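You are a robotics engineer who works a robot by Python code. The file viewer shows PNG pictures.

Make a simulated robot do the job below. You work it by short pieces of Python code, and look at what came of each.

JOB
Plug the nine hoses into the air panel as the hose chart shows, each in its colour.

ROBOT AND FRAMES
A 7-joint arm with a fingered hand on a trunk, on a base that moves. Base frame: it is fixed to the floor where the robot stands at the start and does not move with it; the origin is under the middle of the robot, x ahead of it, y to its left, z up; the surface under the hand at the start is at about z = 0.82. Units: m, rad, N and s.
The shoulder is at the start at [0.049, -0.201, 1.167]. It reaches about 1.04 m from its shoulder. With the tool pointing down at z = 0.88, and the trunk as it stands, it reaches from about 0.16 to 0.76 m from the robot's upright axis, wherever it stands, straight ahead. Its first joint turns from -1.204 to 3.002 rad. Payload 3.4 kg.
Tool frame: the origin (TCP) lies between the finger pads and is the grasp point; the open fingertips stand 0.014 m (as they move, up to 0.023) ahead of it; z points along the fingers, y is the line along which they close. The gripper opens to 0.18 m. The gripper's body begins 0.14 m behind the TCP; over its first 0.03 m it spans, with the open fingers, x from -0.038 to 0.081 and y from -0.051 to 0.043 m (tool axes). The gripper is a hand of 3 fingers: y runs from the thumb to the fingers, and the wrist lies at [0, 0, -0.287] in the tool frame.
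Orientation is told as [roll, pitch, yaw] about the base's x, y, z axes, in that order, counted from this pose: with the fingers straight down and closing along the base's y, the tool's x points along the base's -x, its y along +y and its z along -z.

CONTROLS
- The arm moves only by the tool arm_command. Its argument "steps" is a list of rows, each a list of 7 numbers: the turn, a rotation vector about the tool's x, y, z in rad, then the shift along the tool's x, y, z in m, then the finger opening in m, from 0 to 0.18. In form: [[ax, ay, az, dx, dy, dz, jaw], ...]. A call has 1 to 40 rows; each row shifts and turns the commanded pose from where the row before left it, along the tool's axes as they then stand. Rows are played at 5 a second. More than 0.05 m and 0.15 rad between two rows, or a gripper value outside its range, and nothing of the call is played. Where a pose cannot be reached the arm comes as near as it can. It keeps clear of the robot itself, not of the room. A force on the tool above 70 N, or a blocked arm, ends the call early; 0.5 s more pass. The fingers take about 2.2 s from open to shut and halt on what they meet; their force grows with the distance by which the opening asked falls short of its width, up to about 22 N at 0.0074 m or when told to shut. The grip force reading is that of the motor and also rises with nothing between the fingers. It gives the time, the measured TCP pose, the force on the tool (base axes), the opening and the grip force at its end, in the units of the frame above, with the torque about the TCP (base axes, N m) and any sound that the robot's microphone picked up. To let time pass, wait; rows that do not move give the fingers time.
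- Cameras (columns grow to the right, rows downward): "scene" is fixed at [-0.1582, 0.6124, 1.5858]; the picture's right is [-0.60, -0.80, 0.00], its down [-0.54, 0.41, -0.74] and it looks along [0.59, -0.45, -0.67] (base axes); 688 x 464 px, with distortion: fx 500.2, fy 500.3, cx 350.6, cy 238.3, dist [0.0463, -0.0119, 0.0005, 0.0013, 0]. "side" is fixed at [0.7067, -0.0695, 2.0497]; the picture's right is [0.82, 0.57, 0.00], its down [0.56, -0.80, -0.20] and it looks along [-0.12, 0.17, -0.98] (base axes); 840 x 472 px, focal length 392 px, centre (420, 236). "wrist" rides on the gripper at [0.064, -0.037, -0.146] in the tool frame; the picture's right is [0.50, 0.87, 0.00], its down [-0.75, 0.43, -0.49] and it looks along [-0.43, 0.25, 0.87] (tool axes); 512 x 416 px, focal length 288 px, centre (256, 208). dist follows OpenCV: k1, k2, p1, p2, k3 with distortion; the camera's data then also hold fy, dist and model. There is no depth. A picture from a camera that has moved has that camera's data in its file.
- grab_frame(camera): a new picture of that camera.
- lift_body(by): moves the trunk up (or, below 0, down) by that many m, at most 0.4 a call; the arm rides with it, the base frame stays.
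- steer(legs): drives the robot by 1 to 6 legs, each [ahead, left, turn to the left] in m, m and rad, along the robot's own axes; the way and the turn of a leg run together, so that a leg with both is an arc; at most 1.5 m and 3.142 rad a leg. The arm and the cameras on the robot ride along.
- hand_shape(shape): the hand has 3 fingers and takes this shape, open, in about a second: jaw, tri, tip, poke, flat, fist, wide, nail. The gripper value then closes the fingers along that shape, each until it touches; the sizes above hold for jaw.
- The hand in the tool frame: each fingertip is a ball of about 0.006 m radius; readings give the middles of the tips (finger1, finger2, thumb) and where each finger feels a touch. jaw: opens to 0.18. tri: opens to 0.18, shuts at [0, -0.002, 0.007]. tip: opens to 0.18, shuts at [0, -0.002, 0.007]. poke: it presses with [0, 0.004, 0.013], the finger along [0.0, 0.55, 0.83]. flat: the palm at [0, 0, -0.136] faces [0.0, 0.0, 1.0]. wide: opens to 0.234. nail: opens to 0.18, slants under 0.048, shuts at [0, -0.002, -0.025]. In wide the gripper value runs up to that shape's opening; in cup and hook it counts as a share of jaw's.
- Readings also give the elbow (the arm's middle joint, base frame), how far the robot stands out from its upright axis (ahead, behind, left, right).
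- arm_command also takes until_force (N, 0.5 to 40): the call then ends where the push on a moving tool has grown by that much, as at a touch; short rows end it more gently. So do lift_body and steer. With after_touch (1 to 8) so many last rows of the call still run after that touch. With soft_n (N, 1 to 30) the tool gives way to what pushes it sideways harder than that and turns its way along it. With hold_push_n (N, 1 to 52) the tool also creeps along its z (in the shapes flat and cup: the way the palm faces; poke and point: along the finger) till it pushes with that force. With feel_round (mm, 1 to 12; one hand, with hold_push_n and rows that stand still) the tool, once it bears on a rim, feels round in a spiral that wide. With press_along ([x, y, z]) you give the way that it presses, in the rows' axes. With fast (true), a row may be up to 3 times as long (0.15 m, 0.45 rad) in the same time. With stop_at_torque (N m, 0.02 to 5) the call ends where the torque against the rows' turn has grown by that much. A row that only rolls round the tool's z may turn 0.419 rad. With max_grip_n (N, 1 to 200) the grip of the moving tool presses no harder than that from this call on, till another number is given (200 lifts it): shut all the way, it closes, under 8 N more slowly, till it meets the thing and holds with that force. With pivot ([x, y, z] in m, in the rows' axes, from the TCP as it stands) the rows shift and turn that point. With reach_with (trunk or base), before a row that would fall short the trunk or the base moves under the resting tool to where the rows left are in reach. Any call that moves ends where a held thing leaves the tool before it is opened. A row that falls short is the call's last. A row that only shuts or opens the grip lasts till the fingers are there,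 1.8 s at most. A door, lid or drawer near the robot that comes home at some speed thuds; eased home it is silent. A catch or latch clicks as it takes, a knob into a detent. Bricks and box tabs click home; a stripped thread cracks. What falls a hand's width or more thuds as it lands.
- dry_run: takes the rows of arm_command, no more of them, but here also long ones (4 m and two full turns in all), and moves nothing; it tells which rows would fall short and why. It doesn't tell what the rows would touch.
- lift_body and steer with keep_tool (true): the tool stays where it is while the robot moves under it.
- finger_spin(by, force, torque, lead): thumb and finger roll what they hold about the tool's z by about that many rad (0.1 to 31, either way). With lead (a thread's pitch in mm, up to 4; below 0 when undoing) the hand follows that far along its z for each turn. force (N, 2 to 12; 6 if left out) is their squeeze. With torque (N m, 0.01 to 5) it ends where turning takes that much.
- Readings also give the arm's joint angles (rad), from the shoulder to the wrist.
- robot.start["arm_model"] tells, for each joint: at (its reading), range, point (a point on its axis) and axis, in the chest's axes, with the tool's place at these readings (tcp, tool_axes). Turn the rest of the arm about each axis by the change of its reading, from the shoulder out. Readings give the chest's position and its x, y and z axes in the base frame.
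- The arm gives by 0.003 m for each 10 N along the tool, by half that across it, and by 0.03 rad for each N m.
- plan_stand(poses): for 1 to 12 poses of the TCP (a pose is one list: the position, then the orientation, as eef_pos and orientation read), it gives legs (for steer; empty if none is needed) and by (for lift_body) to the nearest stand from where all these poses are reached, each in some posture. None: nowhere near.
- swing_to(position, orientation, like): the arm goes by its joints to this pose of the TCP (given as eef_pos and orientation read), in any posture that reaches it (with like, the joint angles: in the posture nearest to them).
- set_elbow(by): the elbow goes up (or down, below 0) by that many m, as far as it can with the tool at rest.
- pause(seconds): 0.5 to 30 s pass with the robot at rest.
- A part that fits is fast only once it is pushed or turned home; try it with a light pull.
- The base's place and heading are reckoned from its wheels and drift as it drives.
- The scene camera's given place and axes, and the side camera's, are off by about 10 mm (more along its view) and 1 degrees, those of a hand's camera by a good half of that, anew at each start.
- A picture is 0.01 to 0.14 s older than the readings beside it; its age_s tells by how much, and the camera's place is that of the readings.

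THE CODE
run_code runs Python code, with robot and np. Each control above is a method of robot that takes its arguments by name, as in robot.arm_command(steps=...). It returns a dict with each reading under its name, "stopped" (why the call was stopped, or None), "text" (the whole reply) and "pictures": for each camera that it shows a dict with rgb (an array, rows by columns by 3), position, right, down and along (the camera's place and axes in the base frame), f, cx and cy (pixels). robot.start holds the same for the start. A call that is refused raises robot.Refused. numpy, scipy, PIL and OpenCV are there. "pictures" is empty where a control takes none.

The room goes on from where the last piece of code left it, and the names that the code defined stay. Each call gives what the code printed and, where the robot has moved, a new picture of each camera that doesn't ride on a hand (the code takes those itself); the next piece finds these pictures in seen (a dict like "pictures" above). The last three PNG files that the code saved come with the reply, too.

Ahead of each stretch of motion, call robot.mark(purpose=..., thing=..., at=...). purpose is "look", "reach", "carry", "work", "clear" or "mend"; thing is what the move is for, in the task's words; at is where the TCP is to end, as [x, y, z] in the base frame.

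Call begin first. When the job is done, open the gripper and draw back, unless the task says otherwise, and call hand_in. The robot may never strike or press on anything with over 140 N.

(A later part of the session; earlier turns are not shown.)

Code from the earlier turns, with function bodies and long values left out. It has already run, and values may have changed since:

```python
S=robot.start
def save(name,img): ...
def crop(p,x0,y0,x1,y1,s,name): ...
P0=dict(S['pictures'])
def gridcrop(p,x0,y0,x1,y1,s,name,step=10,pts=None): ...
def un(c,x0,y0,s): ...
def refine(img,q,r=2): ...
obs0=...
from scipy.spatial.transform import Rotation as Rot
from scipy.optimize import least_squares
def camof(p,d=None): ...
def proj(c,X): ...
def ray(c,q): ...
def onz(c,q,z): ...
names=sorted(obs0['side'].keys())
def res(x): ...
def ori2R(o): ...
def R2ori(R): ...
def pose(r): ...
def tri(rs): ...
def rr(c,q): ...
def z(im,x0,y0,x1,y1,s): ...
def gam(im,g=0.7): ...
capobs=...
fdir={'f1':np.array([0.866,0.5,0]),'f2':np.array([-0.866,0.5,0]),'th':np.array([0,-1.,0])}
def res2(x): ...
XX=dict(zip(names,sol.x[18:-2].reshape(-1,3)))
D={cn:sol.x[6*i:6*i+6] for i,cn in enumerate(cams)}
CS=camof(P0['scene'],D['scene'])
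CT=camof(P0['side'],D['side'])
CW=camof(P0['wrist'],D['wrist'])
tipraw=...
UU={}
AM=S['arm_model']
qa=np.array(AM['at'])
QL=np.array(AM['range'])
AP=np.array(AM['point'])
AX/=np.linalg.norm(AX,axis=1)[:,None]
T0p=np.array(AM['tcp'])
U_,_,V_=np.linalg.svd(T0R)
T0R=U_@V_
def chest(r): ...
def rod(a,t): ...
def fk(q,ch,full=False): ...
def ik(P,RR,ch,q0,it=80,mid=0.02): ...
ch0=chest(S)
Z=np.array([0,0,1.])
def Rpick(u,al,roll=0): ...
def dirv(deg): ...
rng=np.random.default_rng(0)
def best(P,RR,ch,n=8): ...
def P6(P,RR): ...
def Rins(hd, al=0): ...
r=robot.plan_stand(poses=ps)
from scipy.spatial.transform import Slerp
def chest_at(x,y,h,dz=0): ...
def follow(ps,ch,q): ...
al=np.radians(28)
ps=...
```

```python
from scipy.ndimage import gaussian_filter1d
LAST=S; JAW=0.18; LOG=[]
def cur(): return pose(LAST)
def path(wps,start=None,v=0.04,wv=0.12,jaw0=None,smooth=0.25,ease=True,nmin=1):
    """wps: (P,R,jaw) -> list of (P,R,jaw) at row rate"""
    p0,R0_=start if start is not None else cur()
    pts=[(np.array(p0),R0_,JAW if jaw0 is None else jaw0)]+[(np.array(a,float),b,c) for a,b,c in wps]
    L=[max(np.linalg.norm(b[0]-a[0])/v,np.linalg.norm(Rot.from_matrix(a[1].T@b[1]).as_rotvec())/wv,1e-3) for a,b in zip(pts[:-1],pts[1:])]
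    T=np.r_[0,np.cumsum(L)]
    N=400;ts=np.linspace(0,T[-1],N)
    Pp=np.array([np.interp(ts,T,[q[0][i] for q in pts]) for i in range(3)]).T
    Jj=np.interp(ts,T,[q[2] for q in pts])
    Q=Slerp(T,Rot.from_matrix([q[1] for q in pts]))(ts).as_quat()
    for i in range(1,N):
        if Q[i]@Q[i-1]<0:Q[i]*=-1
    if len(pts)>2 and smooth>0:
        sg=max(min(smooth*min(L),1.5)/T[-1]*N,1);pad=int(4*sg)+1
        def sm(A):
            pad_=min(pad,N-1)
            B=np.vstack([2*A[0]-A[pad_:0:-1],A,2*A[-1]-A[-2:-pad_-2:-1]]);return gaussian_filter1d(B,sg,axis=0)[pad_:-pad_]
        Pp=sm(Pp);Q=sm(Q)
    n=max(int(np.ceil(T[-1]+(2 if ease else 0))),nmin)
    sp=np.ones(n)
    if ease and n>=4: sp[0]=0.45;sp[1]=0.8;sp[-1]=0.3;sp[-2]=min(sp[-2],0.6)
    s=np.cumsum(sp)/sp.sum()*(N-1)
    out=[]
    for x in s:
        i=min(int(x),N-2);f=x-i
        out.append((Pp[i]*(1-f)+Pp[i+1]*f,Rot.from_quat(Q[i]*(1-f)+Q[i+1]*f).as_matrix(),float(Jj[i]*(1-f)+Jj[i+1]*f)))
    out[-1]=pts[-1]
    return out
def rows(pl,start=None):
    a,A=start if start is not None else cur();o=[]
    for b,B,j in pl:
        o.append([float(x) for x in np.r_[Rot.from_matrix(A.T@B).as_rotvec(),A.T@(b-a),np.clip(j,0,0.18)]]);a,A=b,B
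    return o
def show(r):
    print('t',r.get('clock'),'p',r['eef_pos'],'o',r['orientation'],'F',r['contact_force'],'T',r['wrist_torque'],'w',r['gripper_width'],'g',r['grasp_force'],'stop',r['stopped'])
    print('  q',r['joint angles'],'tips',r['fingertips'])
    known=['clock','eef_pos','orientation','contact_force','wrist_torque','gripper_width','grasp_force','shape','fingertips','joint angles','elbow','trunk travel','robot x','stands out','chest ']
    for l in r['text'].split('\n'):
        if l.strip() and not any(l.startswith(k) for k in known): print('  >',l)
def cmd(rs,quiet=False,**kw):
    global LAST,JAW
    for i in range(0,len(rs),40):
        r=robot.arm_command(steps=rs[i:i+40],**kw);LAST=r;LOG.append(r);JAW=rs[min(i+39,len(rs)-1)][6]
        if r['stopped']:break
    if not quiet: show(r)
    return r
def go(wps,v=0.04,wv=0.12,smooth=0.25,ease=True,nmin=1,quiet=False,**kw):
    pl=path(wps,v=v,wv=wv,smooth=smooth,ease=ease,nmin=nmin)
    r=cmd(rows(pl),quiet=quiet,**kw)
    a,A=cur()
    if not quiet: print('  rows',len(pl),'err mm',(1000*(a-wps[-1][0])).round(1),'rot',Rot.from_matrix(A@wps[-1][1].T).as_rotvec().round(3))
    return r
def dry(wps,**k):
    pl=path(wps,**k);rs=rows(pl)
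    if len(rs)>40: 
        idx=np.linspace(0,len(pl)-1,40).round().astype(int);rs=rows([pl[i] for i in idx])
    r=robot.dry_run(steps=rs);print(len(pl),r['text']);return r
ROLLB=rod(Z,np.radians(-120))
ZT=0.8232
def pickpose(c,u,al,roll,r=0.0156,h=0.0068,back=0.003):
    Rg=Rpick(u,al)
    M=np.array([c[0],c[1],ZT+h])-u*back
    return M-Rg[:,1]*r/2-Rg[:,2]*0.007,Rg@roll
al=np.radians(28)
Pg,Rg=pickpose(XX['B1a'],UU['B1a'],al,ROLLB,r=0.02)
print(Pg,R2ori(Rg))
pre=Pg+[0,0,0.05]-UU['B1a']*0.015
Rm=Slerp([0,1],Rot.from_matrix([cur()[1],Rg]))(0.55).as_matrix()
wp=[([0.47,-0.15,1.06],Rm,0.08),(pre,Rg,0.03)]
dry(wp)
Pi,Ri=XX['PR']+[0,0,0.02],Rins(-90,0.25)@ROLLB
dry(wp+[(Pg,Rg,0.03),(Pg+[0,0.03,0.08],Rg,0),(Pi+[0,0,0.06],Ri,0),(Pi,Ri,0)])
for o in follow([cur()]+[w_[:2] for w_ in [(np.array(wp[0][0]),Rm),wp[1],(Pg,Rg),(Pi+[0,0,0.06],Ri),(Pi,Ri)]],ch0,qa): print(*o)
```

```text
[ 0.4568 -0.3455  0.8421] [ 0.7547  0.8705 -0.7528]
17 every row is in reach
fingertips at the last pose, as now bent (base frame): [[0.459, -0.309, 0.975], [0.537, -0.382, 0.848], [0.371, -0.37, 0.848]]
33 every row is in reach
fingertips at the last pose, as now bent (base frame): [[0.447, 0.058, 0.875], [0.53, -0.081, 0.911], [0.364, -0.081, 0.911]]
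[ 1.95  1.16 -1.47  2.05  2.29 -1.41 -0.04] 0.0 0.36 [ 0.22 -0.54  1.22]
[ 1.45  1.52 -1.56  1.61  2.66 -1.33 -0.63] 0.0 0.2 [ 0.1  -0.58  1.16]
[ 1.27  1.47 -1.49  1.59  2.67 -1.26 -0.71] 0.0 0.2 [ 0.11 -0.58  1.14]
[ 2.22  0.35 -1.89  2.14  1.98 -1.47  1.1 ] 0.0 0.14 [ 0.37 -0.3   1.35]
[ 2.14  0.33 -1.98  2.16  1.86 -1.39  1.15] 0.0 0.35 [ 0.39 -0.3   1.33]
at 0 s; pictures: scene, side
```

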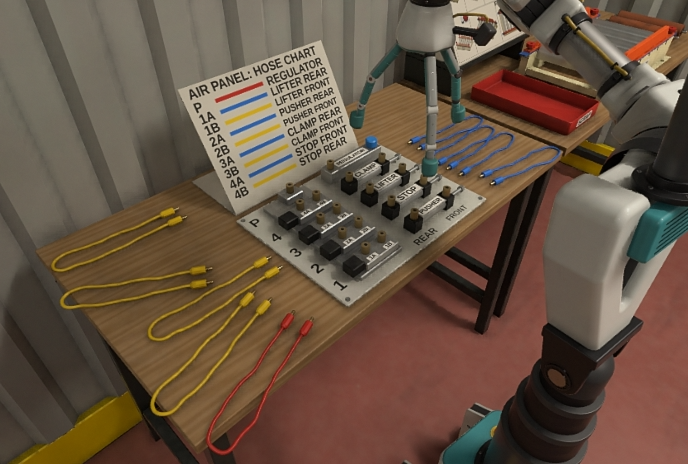

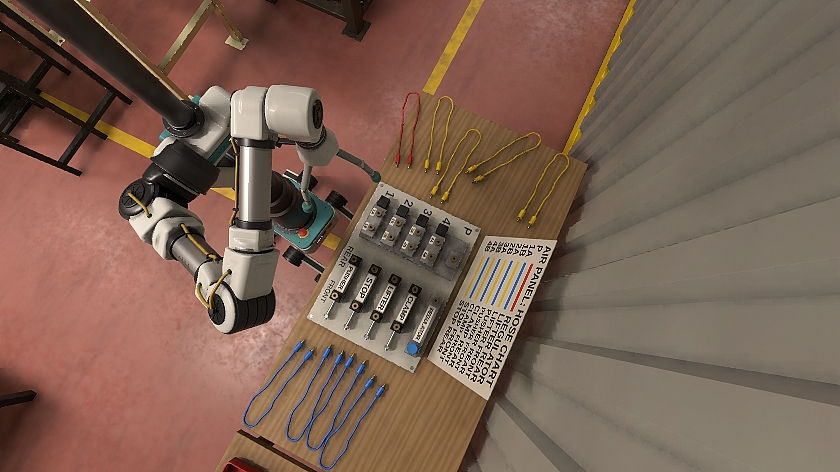

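```python
WP=[(S,P0['wrist'])]
def wrist():
    r=robot.grab_frame(camera='wrist');pic=r['pictures']['wrist'];WP.append((LAST,pic));return pic
robot.mark(purpose='reach',thing='blue hose 1, first plug',at=[float(x) for x in Pg])
r=robot.hand_shape(shape='tri');LAST=r;show(r)
go([wp[0]])
w1=wrist()
go([wp[1]])
w2=wrist()
save('a.png',z(w1['rgb'],0,0,512,416,2));save('b.png',z(w2['rgb'],0,0,512,416,2))
```

```text
t 0.9 p [0.349, 0.0966, 1.1661] o [0.002, 0.0, 0.0] F [0.1, -0.6, 0.7] T [-0.02, -0.01, 0.0] w 0.18 g 0.1 stop None
  q [1.97, 0.14, -0.99, 1.981, 2.136, -1.976, 0.482] tips [[0.0826, 0.0486, 0.0072], [-0.0831, 0.049, 0.0075], [0.0003, -0.0957, 0.0064]]
t 3.5 p [0.4701, -0.1508, 1.0596] o [0.467, 0.414, -0.472] F [0.6, 0.3, 0.1] T [-0.01, -0.01, 0.0] w 0.0799 g 0.1 stop None
  q [1.6, 1.121, -1.068, 2.075, 2.192, -1.52, 0.066] tips [[0.0402, 0.0232, 0.0064], [-0.04, 0.0236, 0.0068], [0.0002, -0.0458, 0.0066]]
  > joints allow a turn about the tool's z of: [2.967, -3.142]
  rows 10 err mm [ 0.1 -0.8 -0.4] rot [-0.003 -0.    -0.002]
t 6.8 p [0.4561, -0.3583, 0.8944] o [0.756, 0.871, -0.751] F [0.7, -0.1, -0.5] T [0.04, 0.02, -0.02] w 0.0306 g 0.0 stop None
  q [1.14, 1.545, -1.21, 1.665, 2.641, -1.323, -0.586] tips [[0.0179, 0.0105, 0.0065], [-0.0176, 0.011, 0.0073], [0.0, -0.0212, 0.0076]]
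  > joints allow a turn about the tool's z of: [3.491, -2.269]
  rows 9 err mm [0.4 2.2 2.3] rot [ 0.001 -0.     0.001]
at 7 s; pictures: scene, side, a.png, b.png
```

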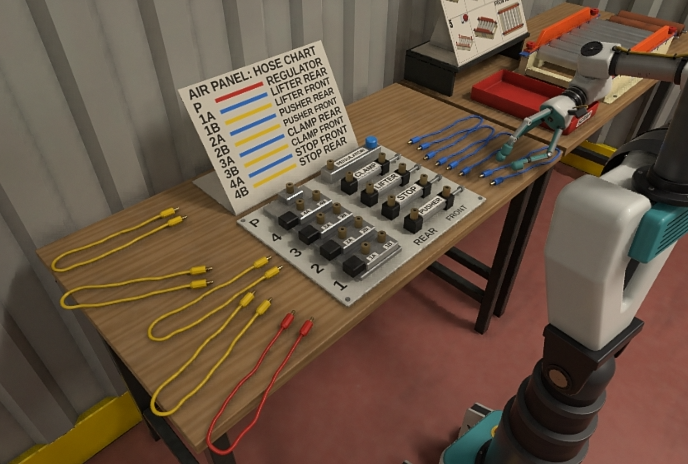

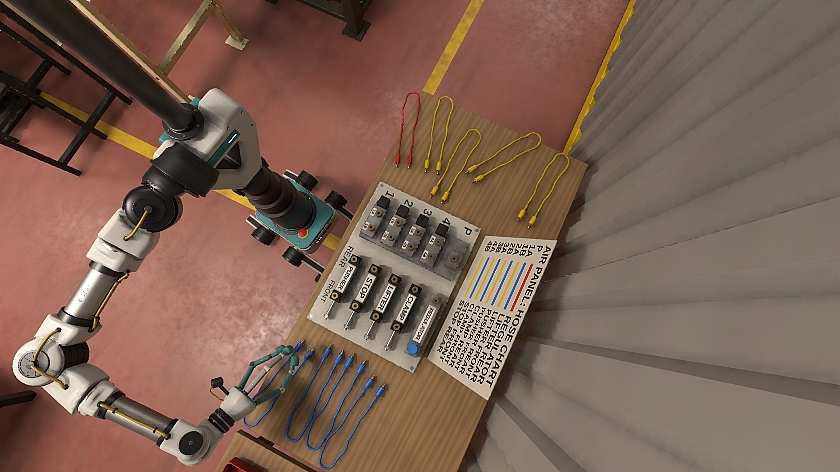

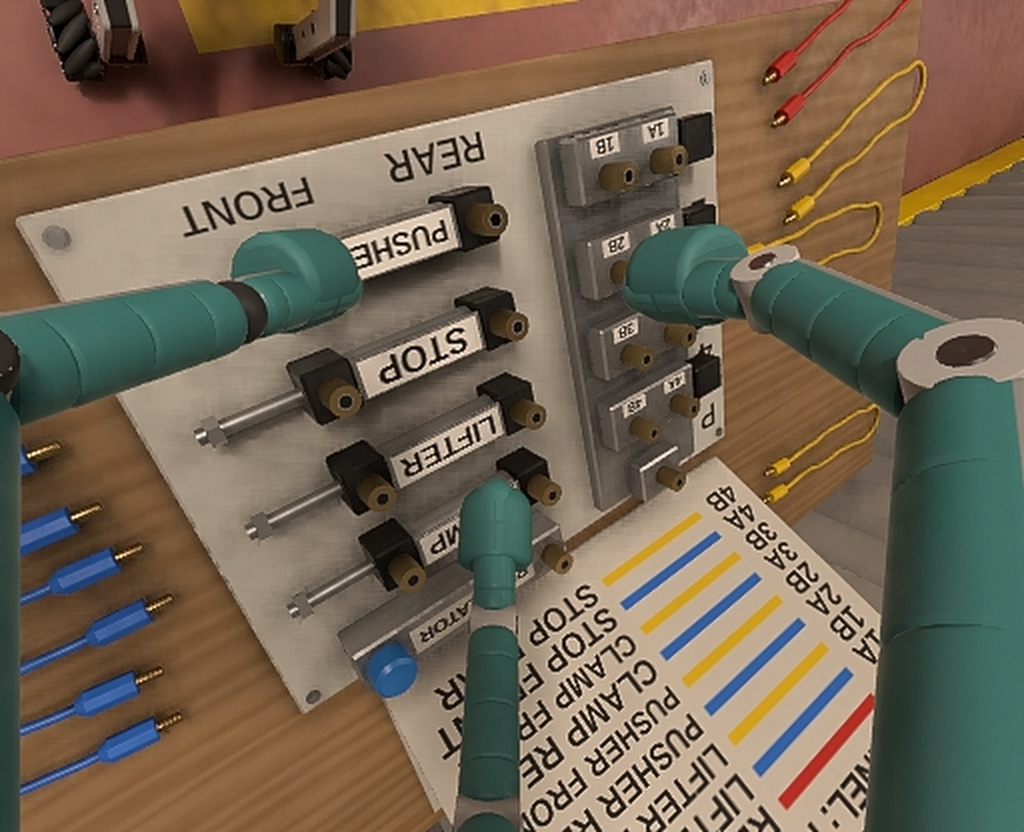

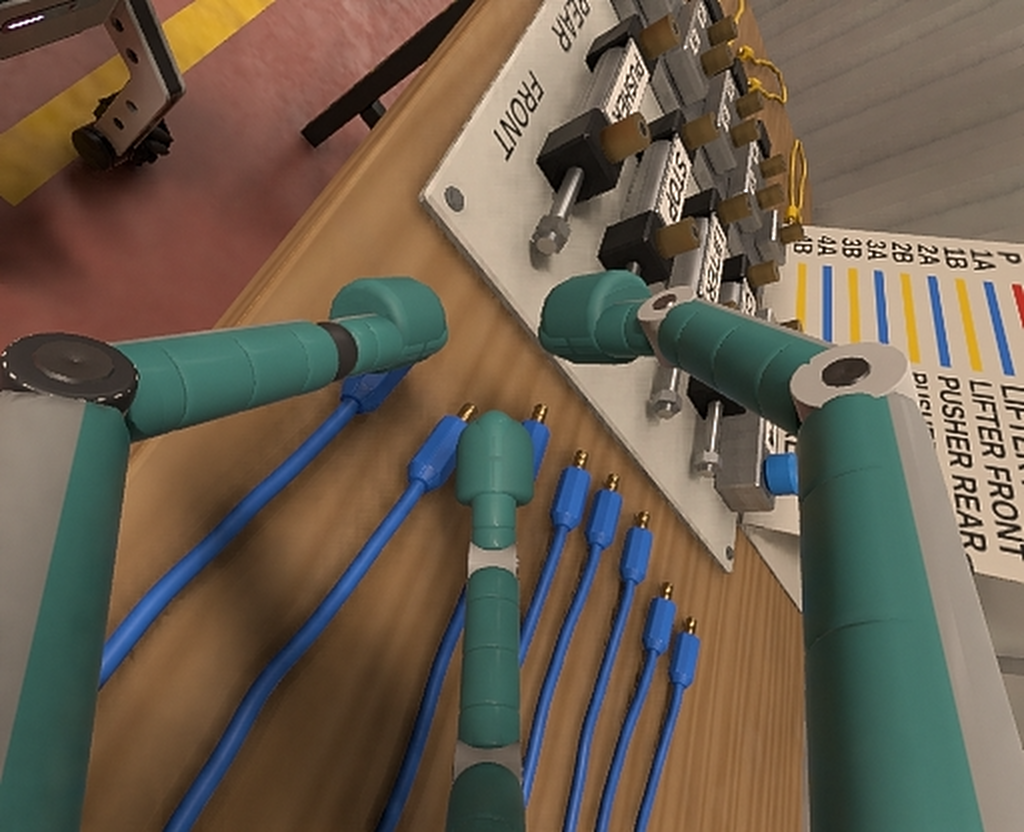

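```python
SOCK=['1A','1B','2A','2B','3A','3B','4A','4B','P','PR','SR','LR','CR','REG','PF','SF','LF','CF']
# nominal camera in tool frame
c_=camof(P0['wrist']);pS,RS=pose(S)
HE_R=RS.T@c_['R'];HE_t=RS.T@(c_['t']-pS);print(HE_t,HE_R)
def toolof(pic):
    c=camof(pic);Rt=c['R']@HE_R.T;return c['t']-Rt@HE_t,Rt
print(toolof(w2)[0],pre,toolof(w1)[0])
c1=camof(w1,D['wrist']);c2=camof(w2,D['wrist'])
gridcrop(w1,0,20,400,416,3,'a.png',20,[proj(c1,XX[k]) for k in names])
gridcrop(w2,150,160,380,360,6,'b.png',20,[proj(c2,XX[k]) for k in names])
gridcrop(w1,0,210,110,400,7,'c.png',20,[proj(c1,XX[k]) for k in names])
```

```text
[ 0.0633 -0.0382 -0.1451] [[ 0.5009 -0.7535 -0.4258]
 [ 0.8655  0.4369  0.245 ]
 [ 0.0014 -0.4912  0.871 ]]
[ 0.4577 -0.3597  0.8939] [ 0.4557 -0.3605  0.8921] [ 0.4722 -0.1513  1.0602]
at 7 s; pictures: a.png, b.png, c.png
```

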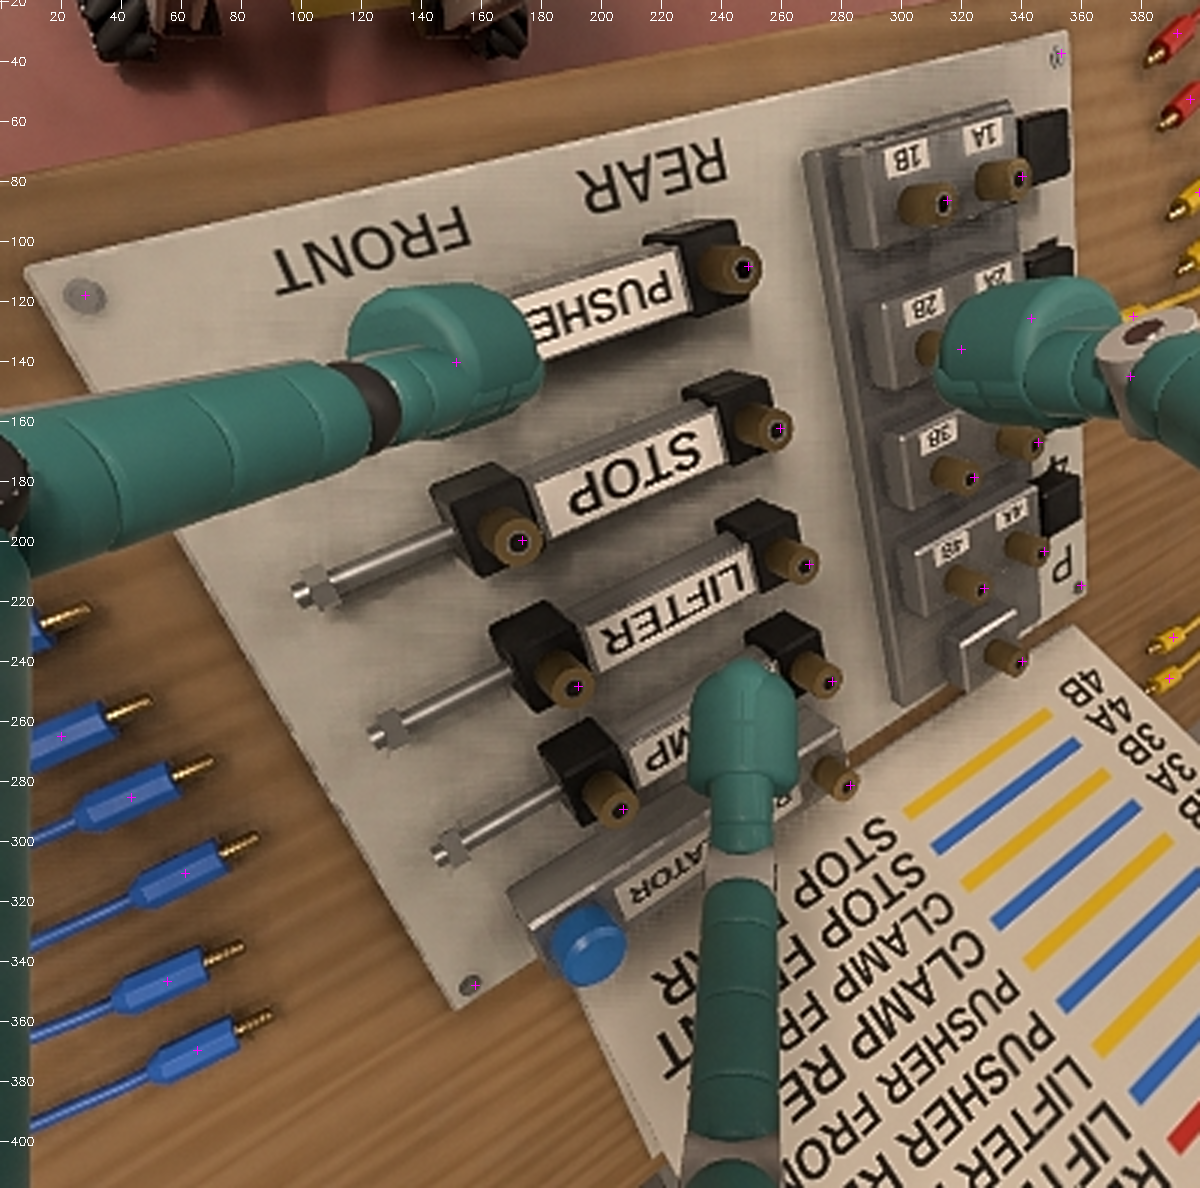

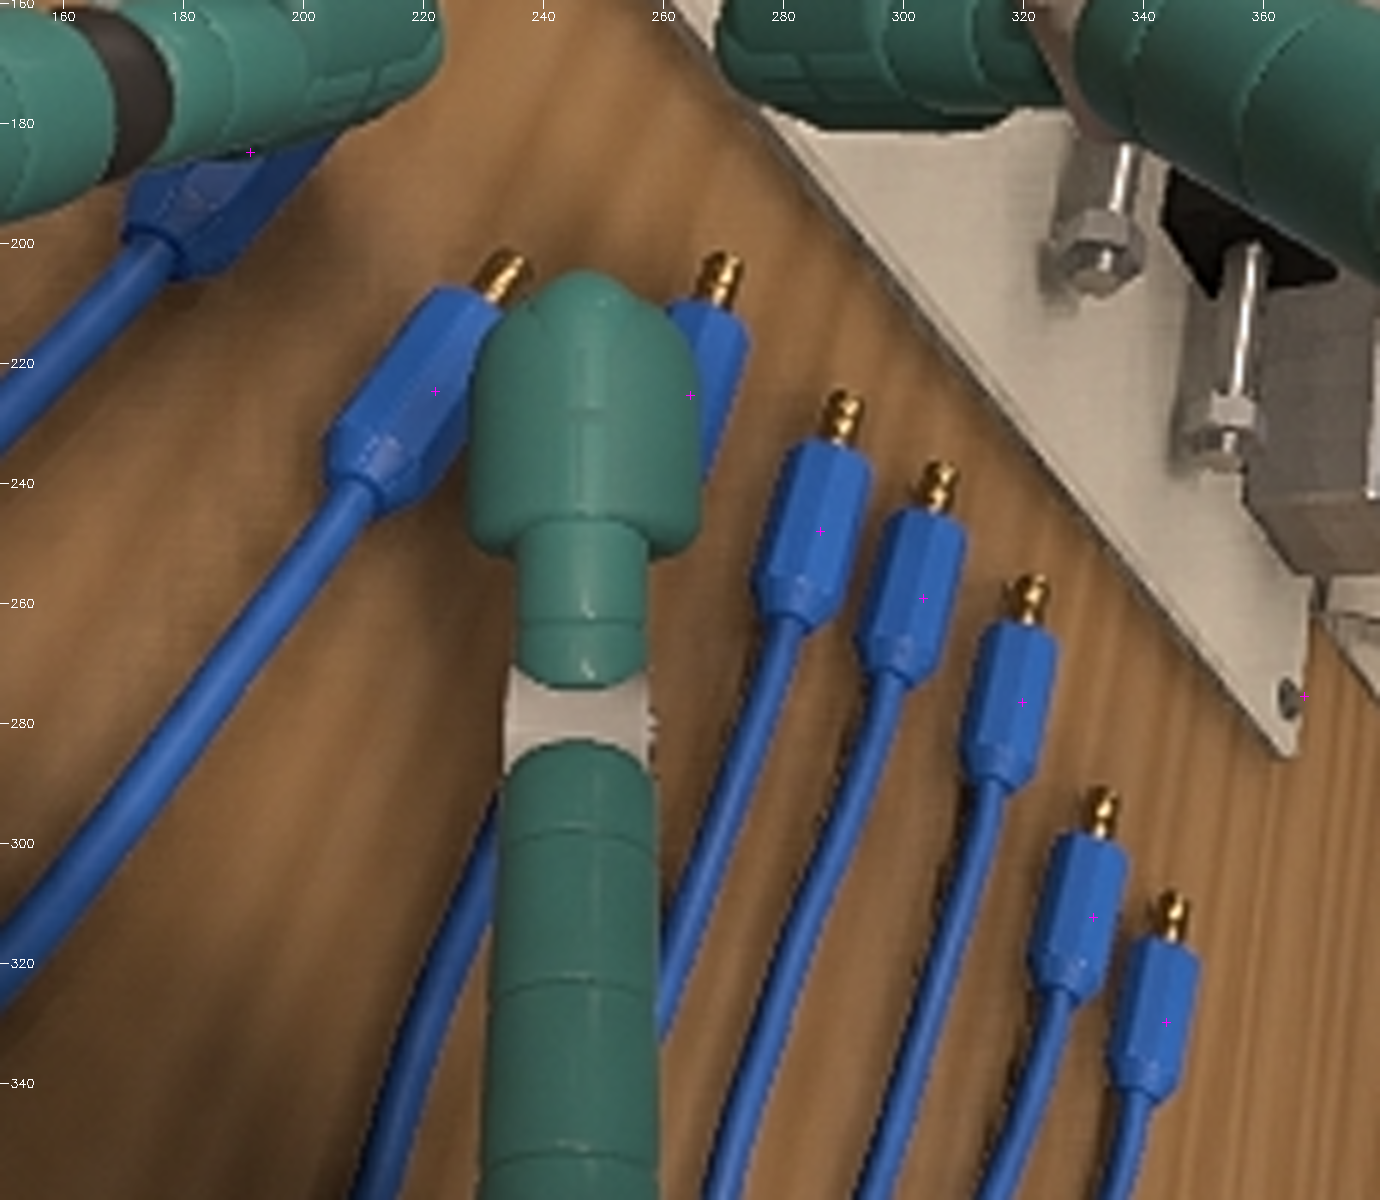

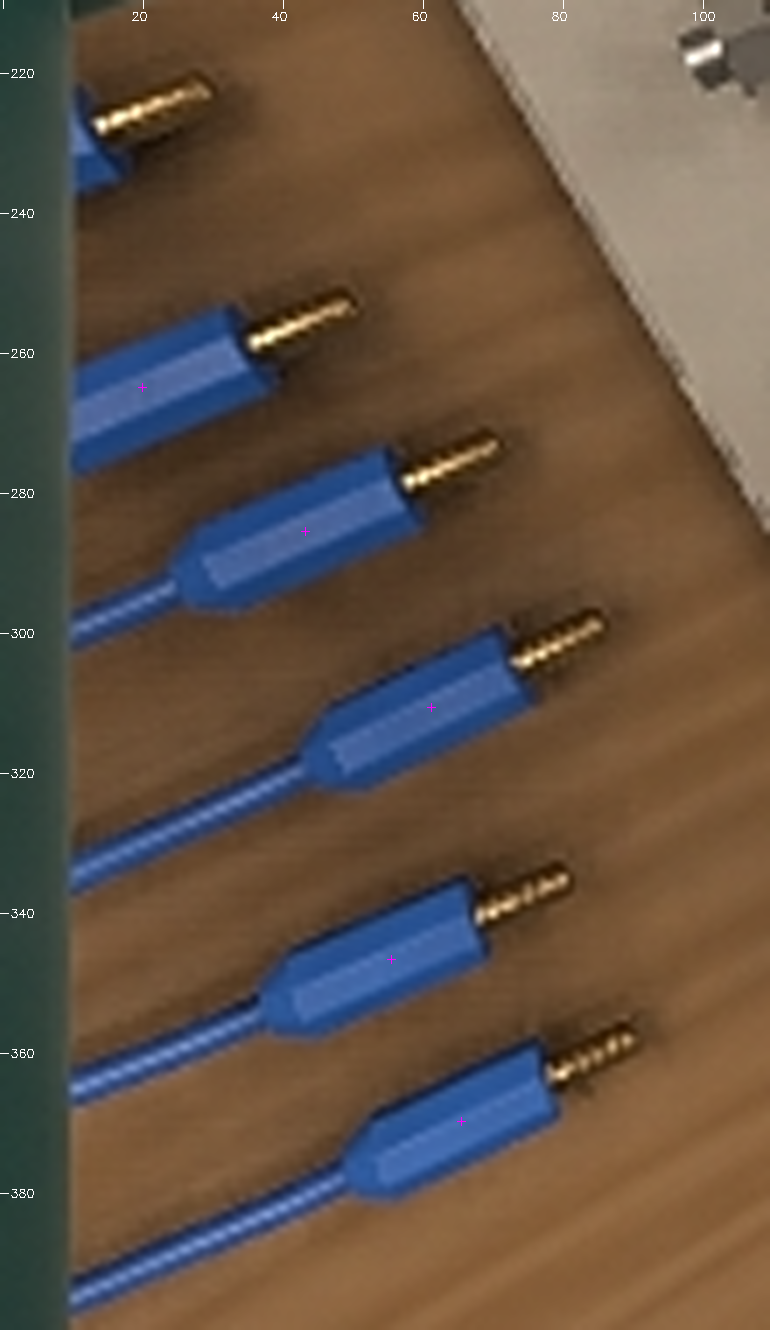

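```python
for r_,pic in WP:
    c_=camof(pic);a,A=pose(r_);print(A.T@(c_['t']-a),Rot.from_matrix((A.T@c_['R'])@HE_R.T).as_rotvec())
o1={}
for k in ['1A','1B','3A','3B','4A','4B','P','PR','SR','LR','CR','REG','SF','LF','CF']:
    q=proj(c1,XX[k])+[-1.3,0.7];o1[k]=refine(w1['rgb'],q,3.2 if k in('PR','SR','LR','SF','LF','CF') else 2.4)
o1['s1']=un((1056,57),0,20,3);o1['s2']=un((1078,588),0,20,3);o1['s3']=un((469,986),0,20,3);o1['s4']=un((85,297),0,20,3)
# plug tips (t) and hose entry (e)
for k,v in dict(B2at=(213,87),B2bt=(355,301),B3at=(500,441),B3bt=(606,621),B4at=(572,877),B4bt=(636,1035),B3ae=(176,587),B3be=(302,766),B4ae=(261,1013),B4be=(346,1176)).items(): o1[k]=un(v,0,210,7)
o2={k:un(v,150,160,6) for k,v in dict(B1bt=(514,254),B2at=(724,254),B2bt=(846,392),B3at=(942,462),B3bt=(1033,576),B4at=(1106,789),B4bt=(1175,892),B1ae=(158,250),B1be=(358,495),B2be=(794,622),B3ae=(892,676),B3be=(992,782),B4ae=(1060,994),B4be=(1139,1095),s3=(1289,698)).items()}
o2['s4']=un((454,199),0,0,2);o2['PF']=un((642,130),0,0,2)
gridcrop(w1,0,20,400,416,3,'a.png',20,o1.values())
gridcrop(w2,200,0,420,160,6,'b.png',20,list(o2.values())+[proj(c2,XX[k]) for k in SOCK])
```

```text
[ 0.0633 -0.0382 -0.1451] [0. 0. 0.]
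[ 0.0615 -0.0372 -0.1462] [-0.0009  0.0006  0.0003]
[ 0.0616 -0.0374 -0.146 ] [-0.001  -0.     -0.0004]
at 7 s; pictures: a.png, b.png
```

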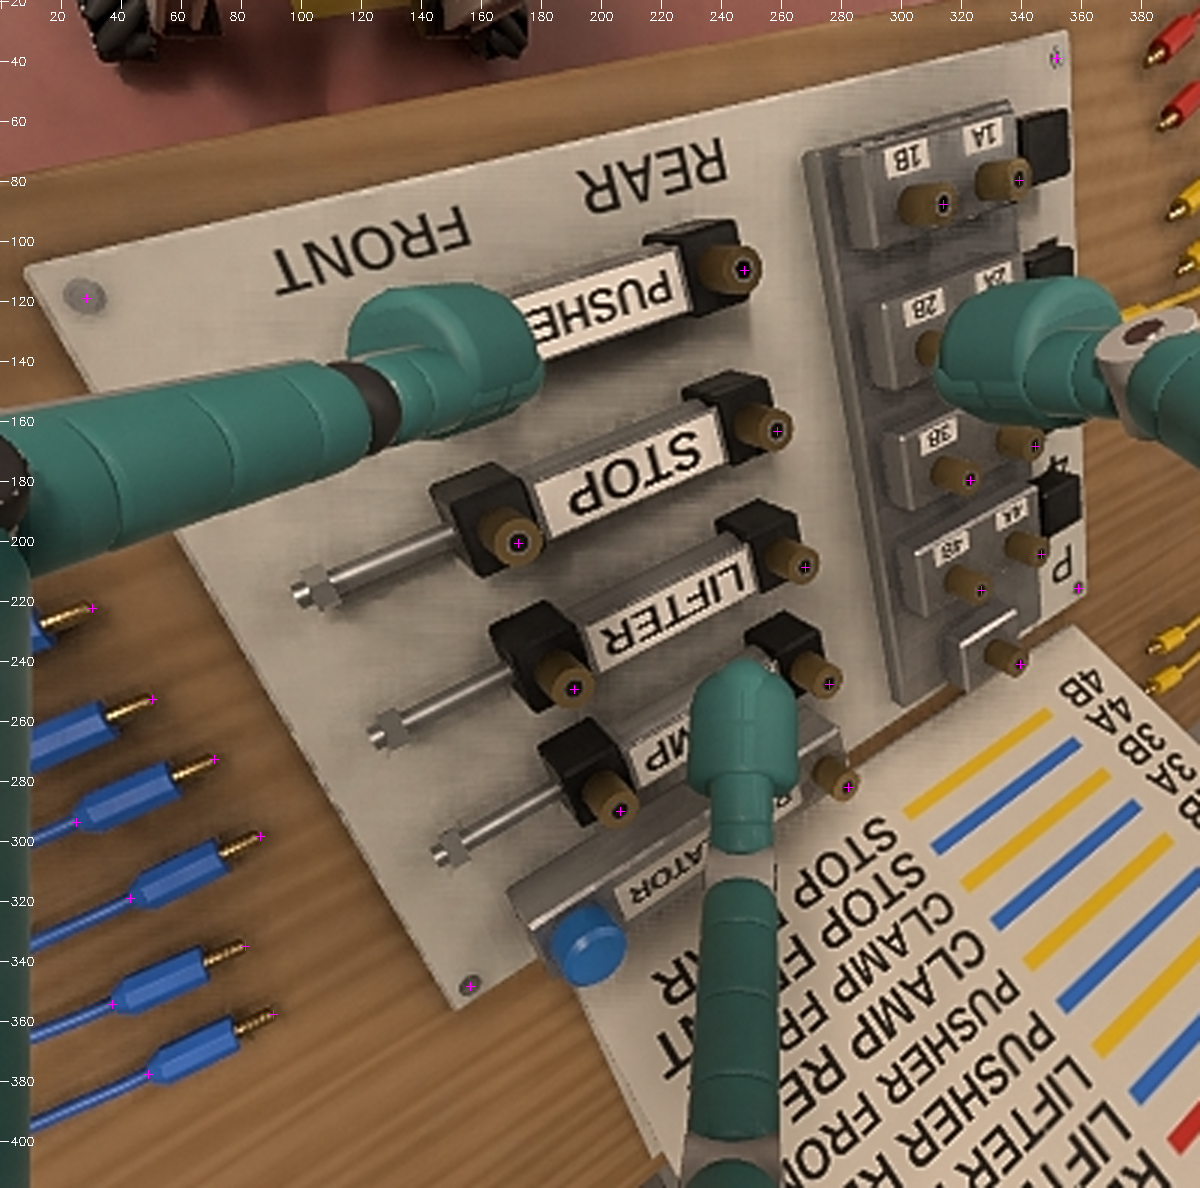

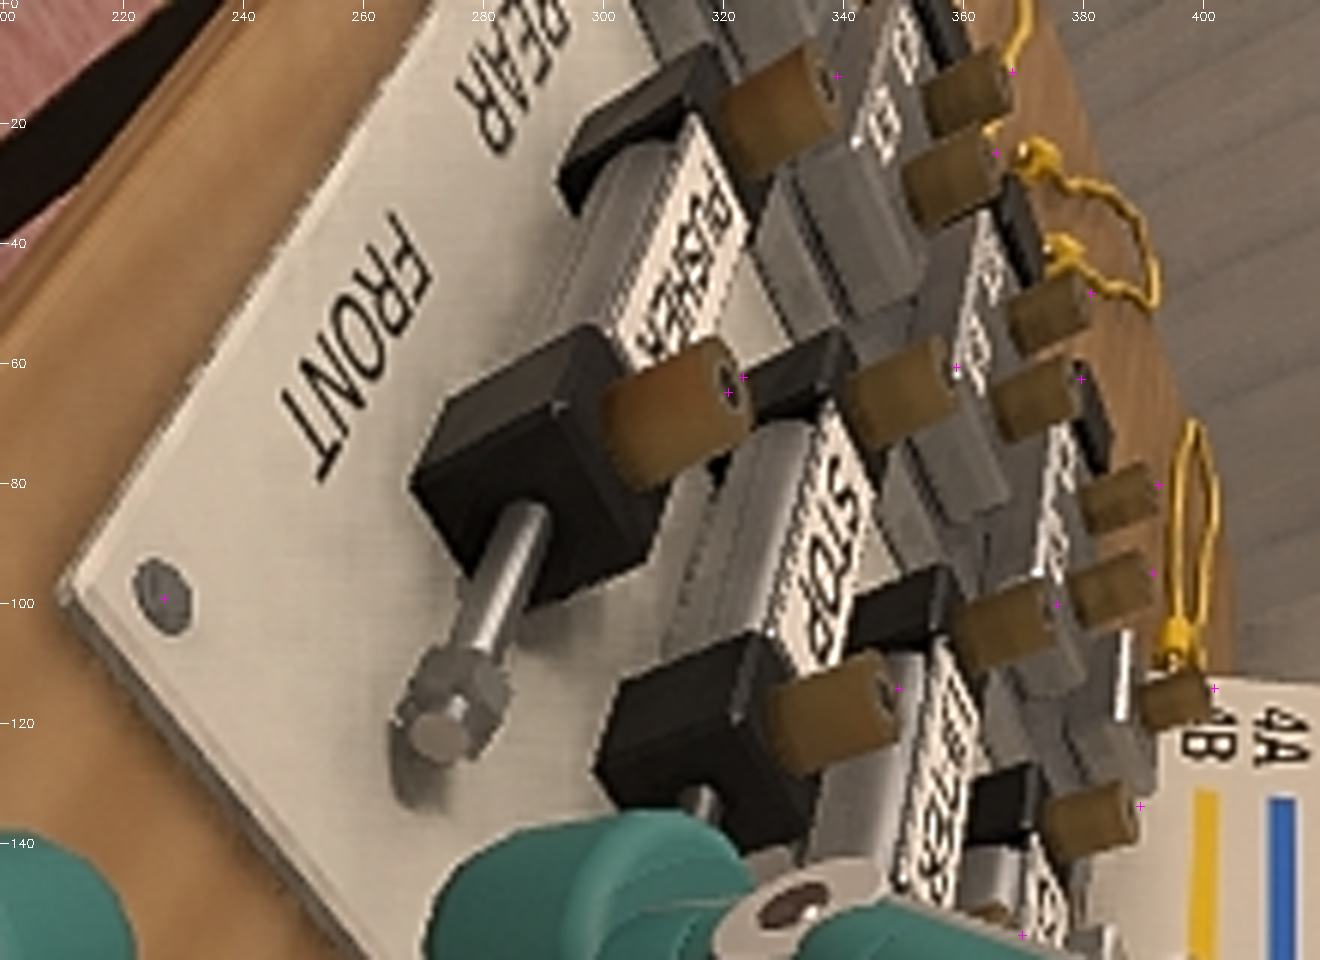

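```python
o2['PF']=un((731,387),200,0,6);o2['PR']=un((826,84),200,0,6);o2['SF']=un((887,697),200,0,6);o2['s4']=un((164,597),200,0,6)
PL=[k for k in names if k[0] in 'RYB' and k!='REG']
for k,v in tipraw.items(): obs0['side'][k+'t']=un(v,380,80,6)
for k,v in dict(B1at=(445,119),B1bt=(503,168),B2at=(607,147),B2bt=(679,182),B3at=(744,201),B3bt=(814,244),B4at=(870,330),B4bt=(933,383)).items(): obs0['side'][k]=un(v,230,320,6)
for k,v in dict(Rat=(668,114),Rae=(912,121),Rbt=(637,301),Rbe=(866,308),Y1at=(542,538),Y1ae=(765,560),Y1bt=(505,692),Y1be=(713,713),Y2at=(138,627),Y2ae=(328,700),Y2bt=(56,764),Y2be=(243,830),Y3at=(507,1005),Y3ae=(607,1128),Y3bt=(368,1084),Y3be=(462,1205)).items(): obs0['wrist'][k]=un(v,270,150,9)
VIEWS=[dict(cam='scene',pic=P0['scene'],obs=obs0['scene']),dict(cam='side',pic=P0['side'],obs=obs0['side']),
 dict(cam='wrist',pic=P0['wrist'],obs=obs0['wrist'],tool=pose(S)),dict(cam='wrist',pic=w1,obs=o1,tool=pose(WP[1][0])),dict(cam='wrist',pic=w2,obs=o2,tool=pose(WP[2][0]))]
def wcam(tool,he,d=None):
    a,A=tool
    if d is not None: a=a+d[:3];A=Rot.from_rotvec(d[3:]).as_matrix()@A
    return dict(R=A@HE_R@Rot.from_rotvec(he[3:]).as_matrix(),t=a+A@he[:3],f=288.4,fy=288.4,cx=256.,cy=208.,dist=None)
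def panel(x):
    x0,y0,zs,th,dx,yA,yB,yR,yF,zsc,sx0,sx1,sy0,sy1=x
    ex=np.array([np.cos(th),np.sin(th),0]);ey=np.array([-ex[1],ex[0],0]);o=np.array([x0,y0,zs]);o_={}
    for i in range(4):
        o_['%dA'%(i+1)]=o+ex*dx*i+ey*yA;o_['%dB'%(i+1)]=o+ex*dx*i+ey*yB
        o_['PSLC'[i]+'R']=o+ex*dx*i+ey*yR;o_['PSLC'[i]+'F']=o+ex*dx*i+ey*yF
    o_['P']=o+ex*dx*4+ey*(yA+yB)/2;o_['REG']=o+ex*dx*4+ey*yR
    for k,(a,b) in dict(s1=(sx0,sy0),s2=(sx1,sy0),s3=(sx1,sy1),s4=(sx0,sy1)).items(): o_[k]=o+ex*a+ey*b+Z*zsc
    return o_
def unpack(x):
    d=dict(scene=x[0:6],side=x[6:12],he=x[12:18],pan=x[18:32],pg=x[32:35],cap=x[35:37],pl=x[37:37+54].reshape(18,3),dv=x[91:].reshape(-1,6))
    pts=panel(d['pan'])
    for k,(a,b,h) in zip(PL,d['pl']):
        c=np.array([a,b,d['pg'][0]]);u=np.array([np.cos(h),np.sin(h),0]);pts[k]=c;pts[k+'t']=c+u*d['pg'][1];pts[k+'e']=c-u*d['pg'][2]
    return d,pts
def resb(x,verbose=False):
    d,pts=unpack(x);r=[];iv=0
    for cn in('scene','side'): r+=list(d[cn][:3]/[.007,.007,.012])+list(d[cn][3:]/0.012)
    r+=list((d['he'][:3]-[0.064,-0.037,-0.146])/0.005)+list(d['he'][3:]/0.008)+[d['pan'][5]/1e-4,(d['cap'][1]+0.006)/0.003]
    for n,V in enumerate(VIEWS):
        if V['cam']=='wrist':
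            dv=d['dv'][iv];iv+=1;c=wcam(V['tool'],d['he'],dv);r+=list(dv[:3]/0.0005)+list(dv[3:]/0.001)
        else: c=camof(V['pic'],d[V['cam']])
        ks=[k for k in V['obs'] if k in pts]
        e=proj(c,np.array([pts[k] for k in ks]))-np.array([V['obs'][k] for k in ks])
        sg=np.array([0.25 if k in SOCK else (0.5 if k[0]=='s' else 0.8) for k in ks])
        r+=list((e/sg[:,None]).ravel())
        if verbose: print(V['cam'],'rms',np.sqrt((e**2).mean()).round(2),[(k,x_.round(1)) for k,x_ in zip(ks,e) if np.abs(x_).max()>1.2])
        if n<3:
            for k,q in capobs[V['cam']].items(): r+=list((proj(c,pS+RS@(fdir[k]*d['cap'][0]+[0,0,d['cap'][1]]))-q)/(2 if V['cam']=='wrist' else 0.7))
    return np.array(r)
xb=np.r_[D['scene'],D['side'],0.064,-0.037,-0.146,0,0,0,XX['1A'],0.146,0.068,0,-0.05,-0.16,-0.28,-0.054,-0.045,0.297,0.097,-0.37,0.831,0.029,0.018,0.1,-0.006,np.array([[XX[k][0],XX[k][1],np.arctan2(UU[k][1],UU[k][0])] for k in PL]).ravel(),np.zeros(18)]
def runba():
    global xb,HE,PT,CS,CT,BD
    nv=sum(V['cam']=='wrist' for V in VIEWS);xb=np.r_[xb,np.zeros(91+6*nv-len(xb))]
    s=least_squares(resb,xb,loss='soft_l1',f_scale=2,x_scale='jac');xb=s.x;BD,PT=unpack(xb);resb(xb,True);HE=BD['he']
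    CS=camof(P0['scene'],BD['scene']);CT=camof(P0['side'],BD['side'])
    sd=np.sqrt(np.diag(np.linalg.pinv(s.jac.T@s.jac)))
    print('he',HE,sd[12:18]);print('pan',BD['pan'],sd[18:22]);print('pg',BD['pg'],'cap',BD['cap']);print(BD['dv'])
runba()
for k in PL:
    u=PT[k+'t']-PT[k];UU[k]=u/np.linalg.norm(u);print(k,PT[k],np.degrees(np.arctan2(u[1],u[0])).round(1))
```

```text
scene rms 0.28 []
side rms 0.26 []
wrist rms 0.32 []
wrist rms 0.27 [('P', array([-0. ,  1.2]))]
wrist rms 0.32 []
he [ 0.061  -0.0304 -0.1419 -0.0104  0.0067 -0.0014] [0.0008 0.0007 0.0023 0.0015 0.0011 0.0016]
pan [ 0.4245  0.1256  0.8833  0.1468  0.0681 -0.     -0.0501 -0.1605 -0.2808 -0.0544 -0.045   0.2969  0.0985 -0.369 ] [0.0007 0.0006 0.0011 0.0019]
pg [0.8293 0.0287 0.0174] cap [ 0.1007 -0.0058]
[[-0.     -0.0004  0.0001  0.0001  0.0001 -0.0005]
 [ 0.0002  0.0006  0.      0.0003  0.0003  0.0007]
 [-0.     -0.0002 -0.0001 -0.0007 -0.0004 -0.0004]]
B1a [ 0.4567 -0.3395  0.8293] 86.1
B1b [ 0.4964 -0.3422  0.8293] 88.2
B2a [ 0.5368 -0.3048  0.8293] 97.7
B2b [ 0.5773 -0.2988  0.8293] 99.4
B3a [ 0.6079 -0.2881  0.8293] 96.8
B3b [ 0.6476 -0.2838  0.8293] 95.4
B4a [ 0.6921 -0.3027  0.8293] 89.3
B4b [ 0.7319 -0.3032  0.8293] 89.7
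Ra [0.3544 0.3213 0.8293] -60.6
Rb [0.3899 0.341  0.8293] -61.4
Y1a [0.4456 0.3607 0.8293] -64.9
Y1b [0.4821 0.377  0.8293] -65.6
Y2a [0.5173 0.2997 0.8293] -83.4
Y2b [0.5568 0.3036 0.8293] -82.8
Y3a [0.5783 0.4342 0.8293] -112.4
Y3b [0.6155 0.4187 0.8293] -114.0
Y4a [0.7937 0.3941 0.8293] -87.2
Y4b [0.8338 0.3954 0.8293] -86.7
at 7 s; pictures: none, as the robot has not moved
```

```python
ZT=0.8218
Pg,Rg=pickpose(PT['B1a'],UU['B1a'],al,ROLLB,r=0.021,back=0.005)
go([(Pg+[0,0,0.008],Rg,0.0306)],v=0.02)
w3=wrist()
go([(Pg+[0,0,-0.003],Rg,0.0306)],v=0.002,ease=False,until_force=2.0)
w4=wrist()
print(Pg)
def wc(tool=None): return wcam(tool if tool is not None else cur(),HE)
gridcrop(w4,130,90,360,300,5,'a.png',20,[proj(wc(),PT[k+s_]) for k in ['B1a','B1b'] for s_ in('','t','e')])
```

```text
t 8.3 p [0.4559, -0.3456, 0.8474] o [0.758, 0.87, -0.749] F [-0.1, -0.2, 0.6] T [-0.02, -0.01, -0.01] w 0.0306 g 0.0 stop None
  q [1.077, 1.501, -1.243, 1.651, 2.635, -1.255, -0.66] tips [[0.0179, 0.0105, 0.0065], [-0.0176, 0.011, 0.0073], [0.0, -0.0212, 0.0076]]
  > joints allow a turn about the tool's z of: [3.665, -2.269]
  rows 5 err mm [-0.4  0.2 -1.8] rot [ 0.001 -0.002 -0.001]
t 9.8 p [0.4556, -0.3457, 0.8452] o [0.757, 0.867, -0.751] F [-0.4, -0.3, 1.9] T [-0.08, -0.1, 0.0] w 0.03 g 0.0 stop stopped in row 5: the force on the tool changed by as much as was asked; the commanded pose now lies on the row's line, as far along as the tool got
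  q [1.134, 1.491, -1.321, 1.639, 2.639, -1.246, -0.679] tips [[0.0179, 0.0105, 0.0065], [-0.0176, 0.011, 0.0073], [0.0, -0.0212, 0.0076]]
  > touch: [-, [-0.0299, 0.0211, -0.0011], -]
  > joints allow a turn about the tool's z of: [3.665, -2.269]
  > stopped in row 5: the force on the tool changed by as much as was asked; the commanded pose now lies on the row's line, as far along as the tool got
  rows 5 err mm [-0.7  0.1  7. ] rot [-0.001 -0.004 -0.002]
[ 0.4563 -0.3458  0.8412]
at 10 s; pictures: scene, side, a.png
```

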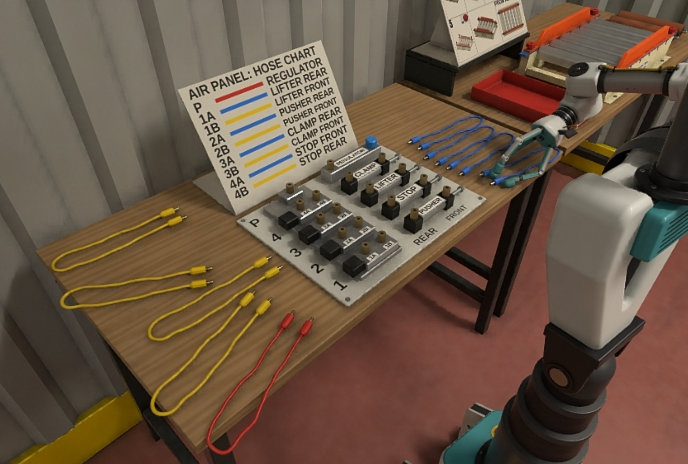

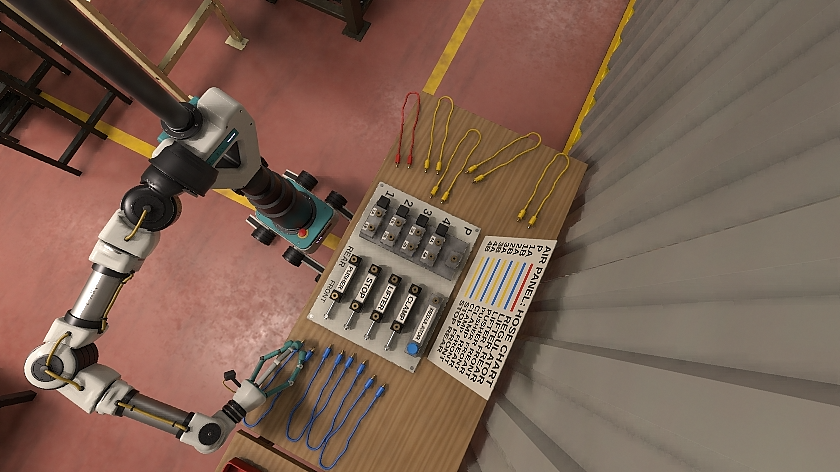

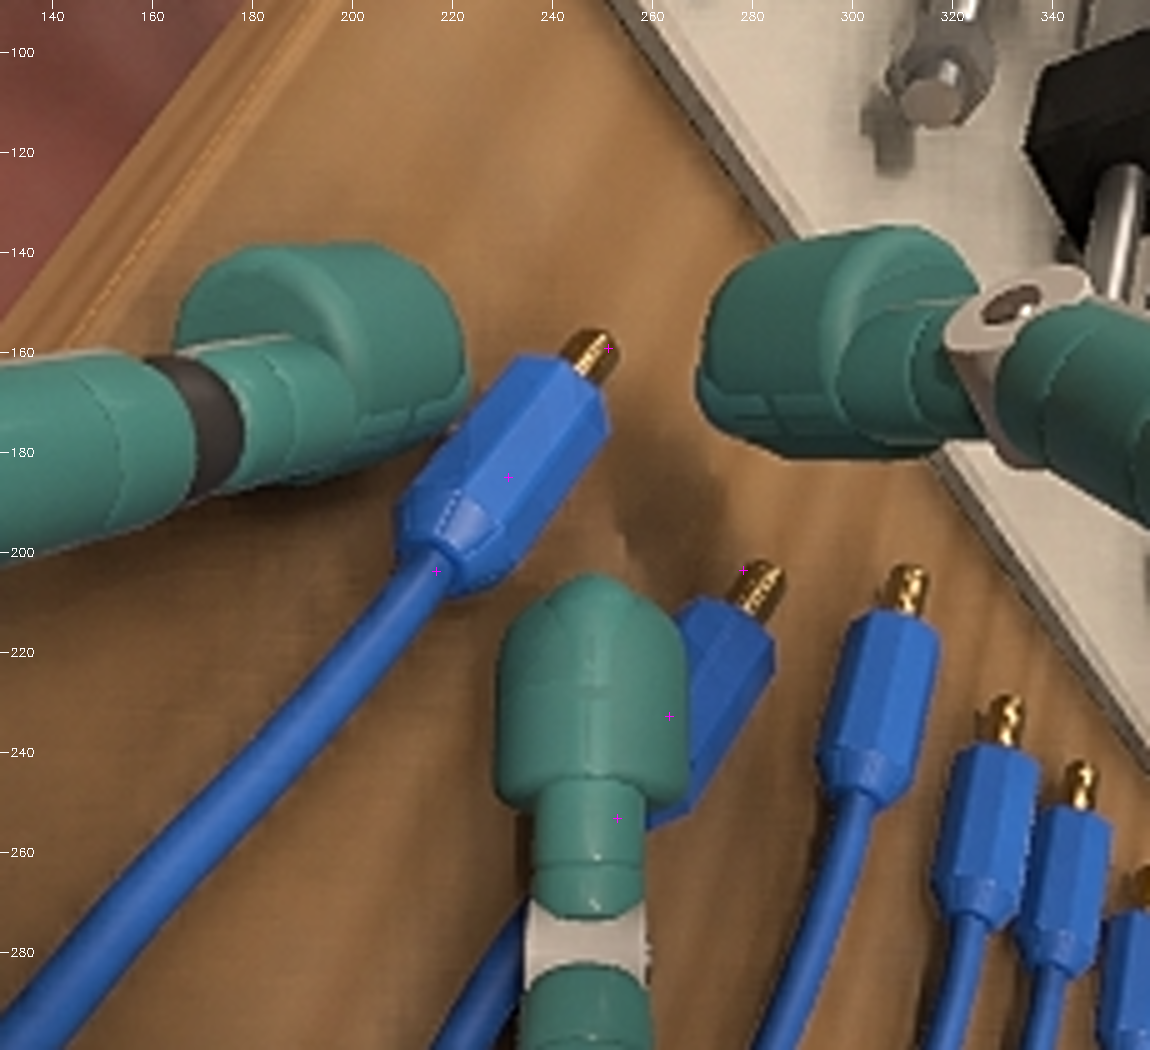

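```python
a,A=cur()
pl=[(a+[0,0,-0.0007],A,0.024),(a+[0,0,-0.002],A,0.0),(a+[0,0,-0.002],A,0.0),(a+[0,0,-0.002],A,0.0)]
r=cmd(rows(pl))
w5=wrist()
gridcrop(w5,130,90,360,300,5,'a.png',20)
```

```text
t 11.4 p [0.4552, -0.3465, 0.8435] o [0.758, 0.87, -0.747] F [-1.9, -1.4, 4.6] T [0.04, 0.03, 0.0] w 0.0003 g 21.8 stop None
  q [1.131, 1.489, -1.321, 1.632, 2.642, -1.253, -0.682] tips [[0.0067, 0.0015, 0.0079], [-0.0018, 0.005, 0.0074], [-0.0001, -0.0076, 0.0075]]
  > mean force: [-1.07, -0.65, 4.06]
  > touch: [-, -, [-0.0033, -0.0058, 0.0119]]
  > joints allow a turn about the tool's z of: [3.665, -2.269]
at 12 s; pictures: scene, side, a.png
```

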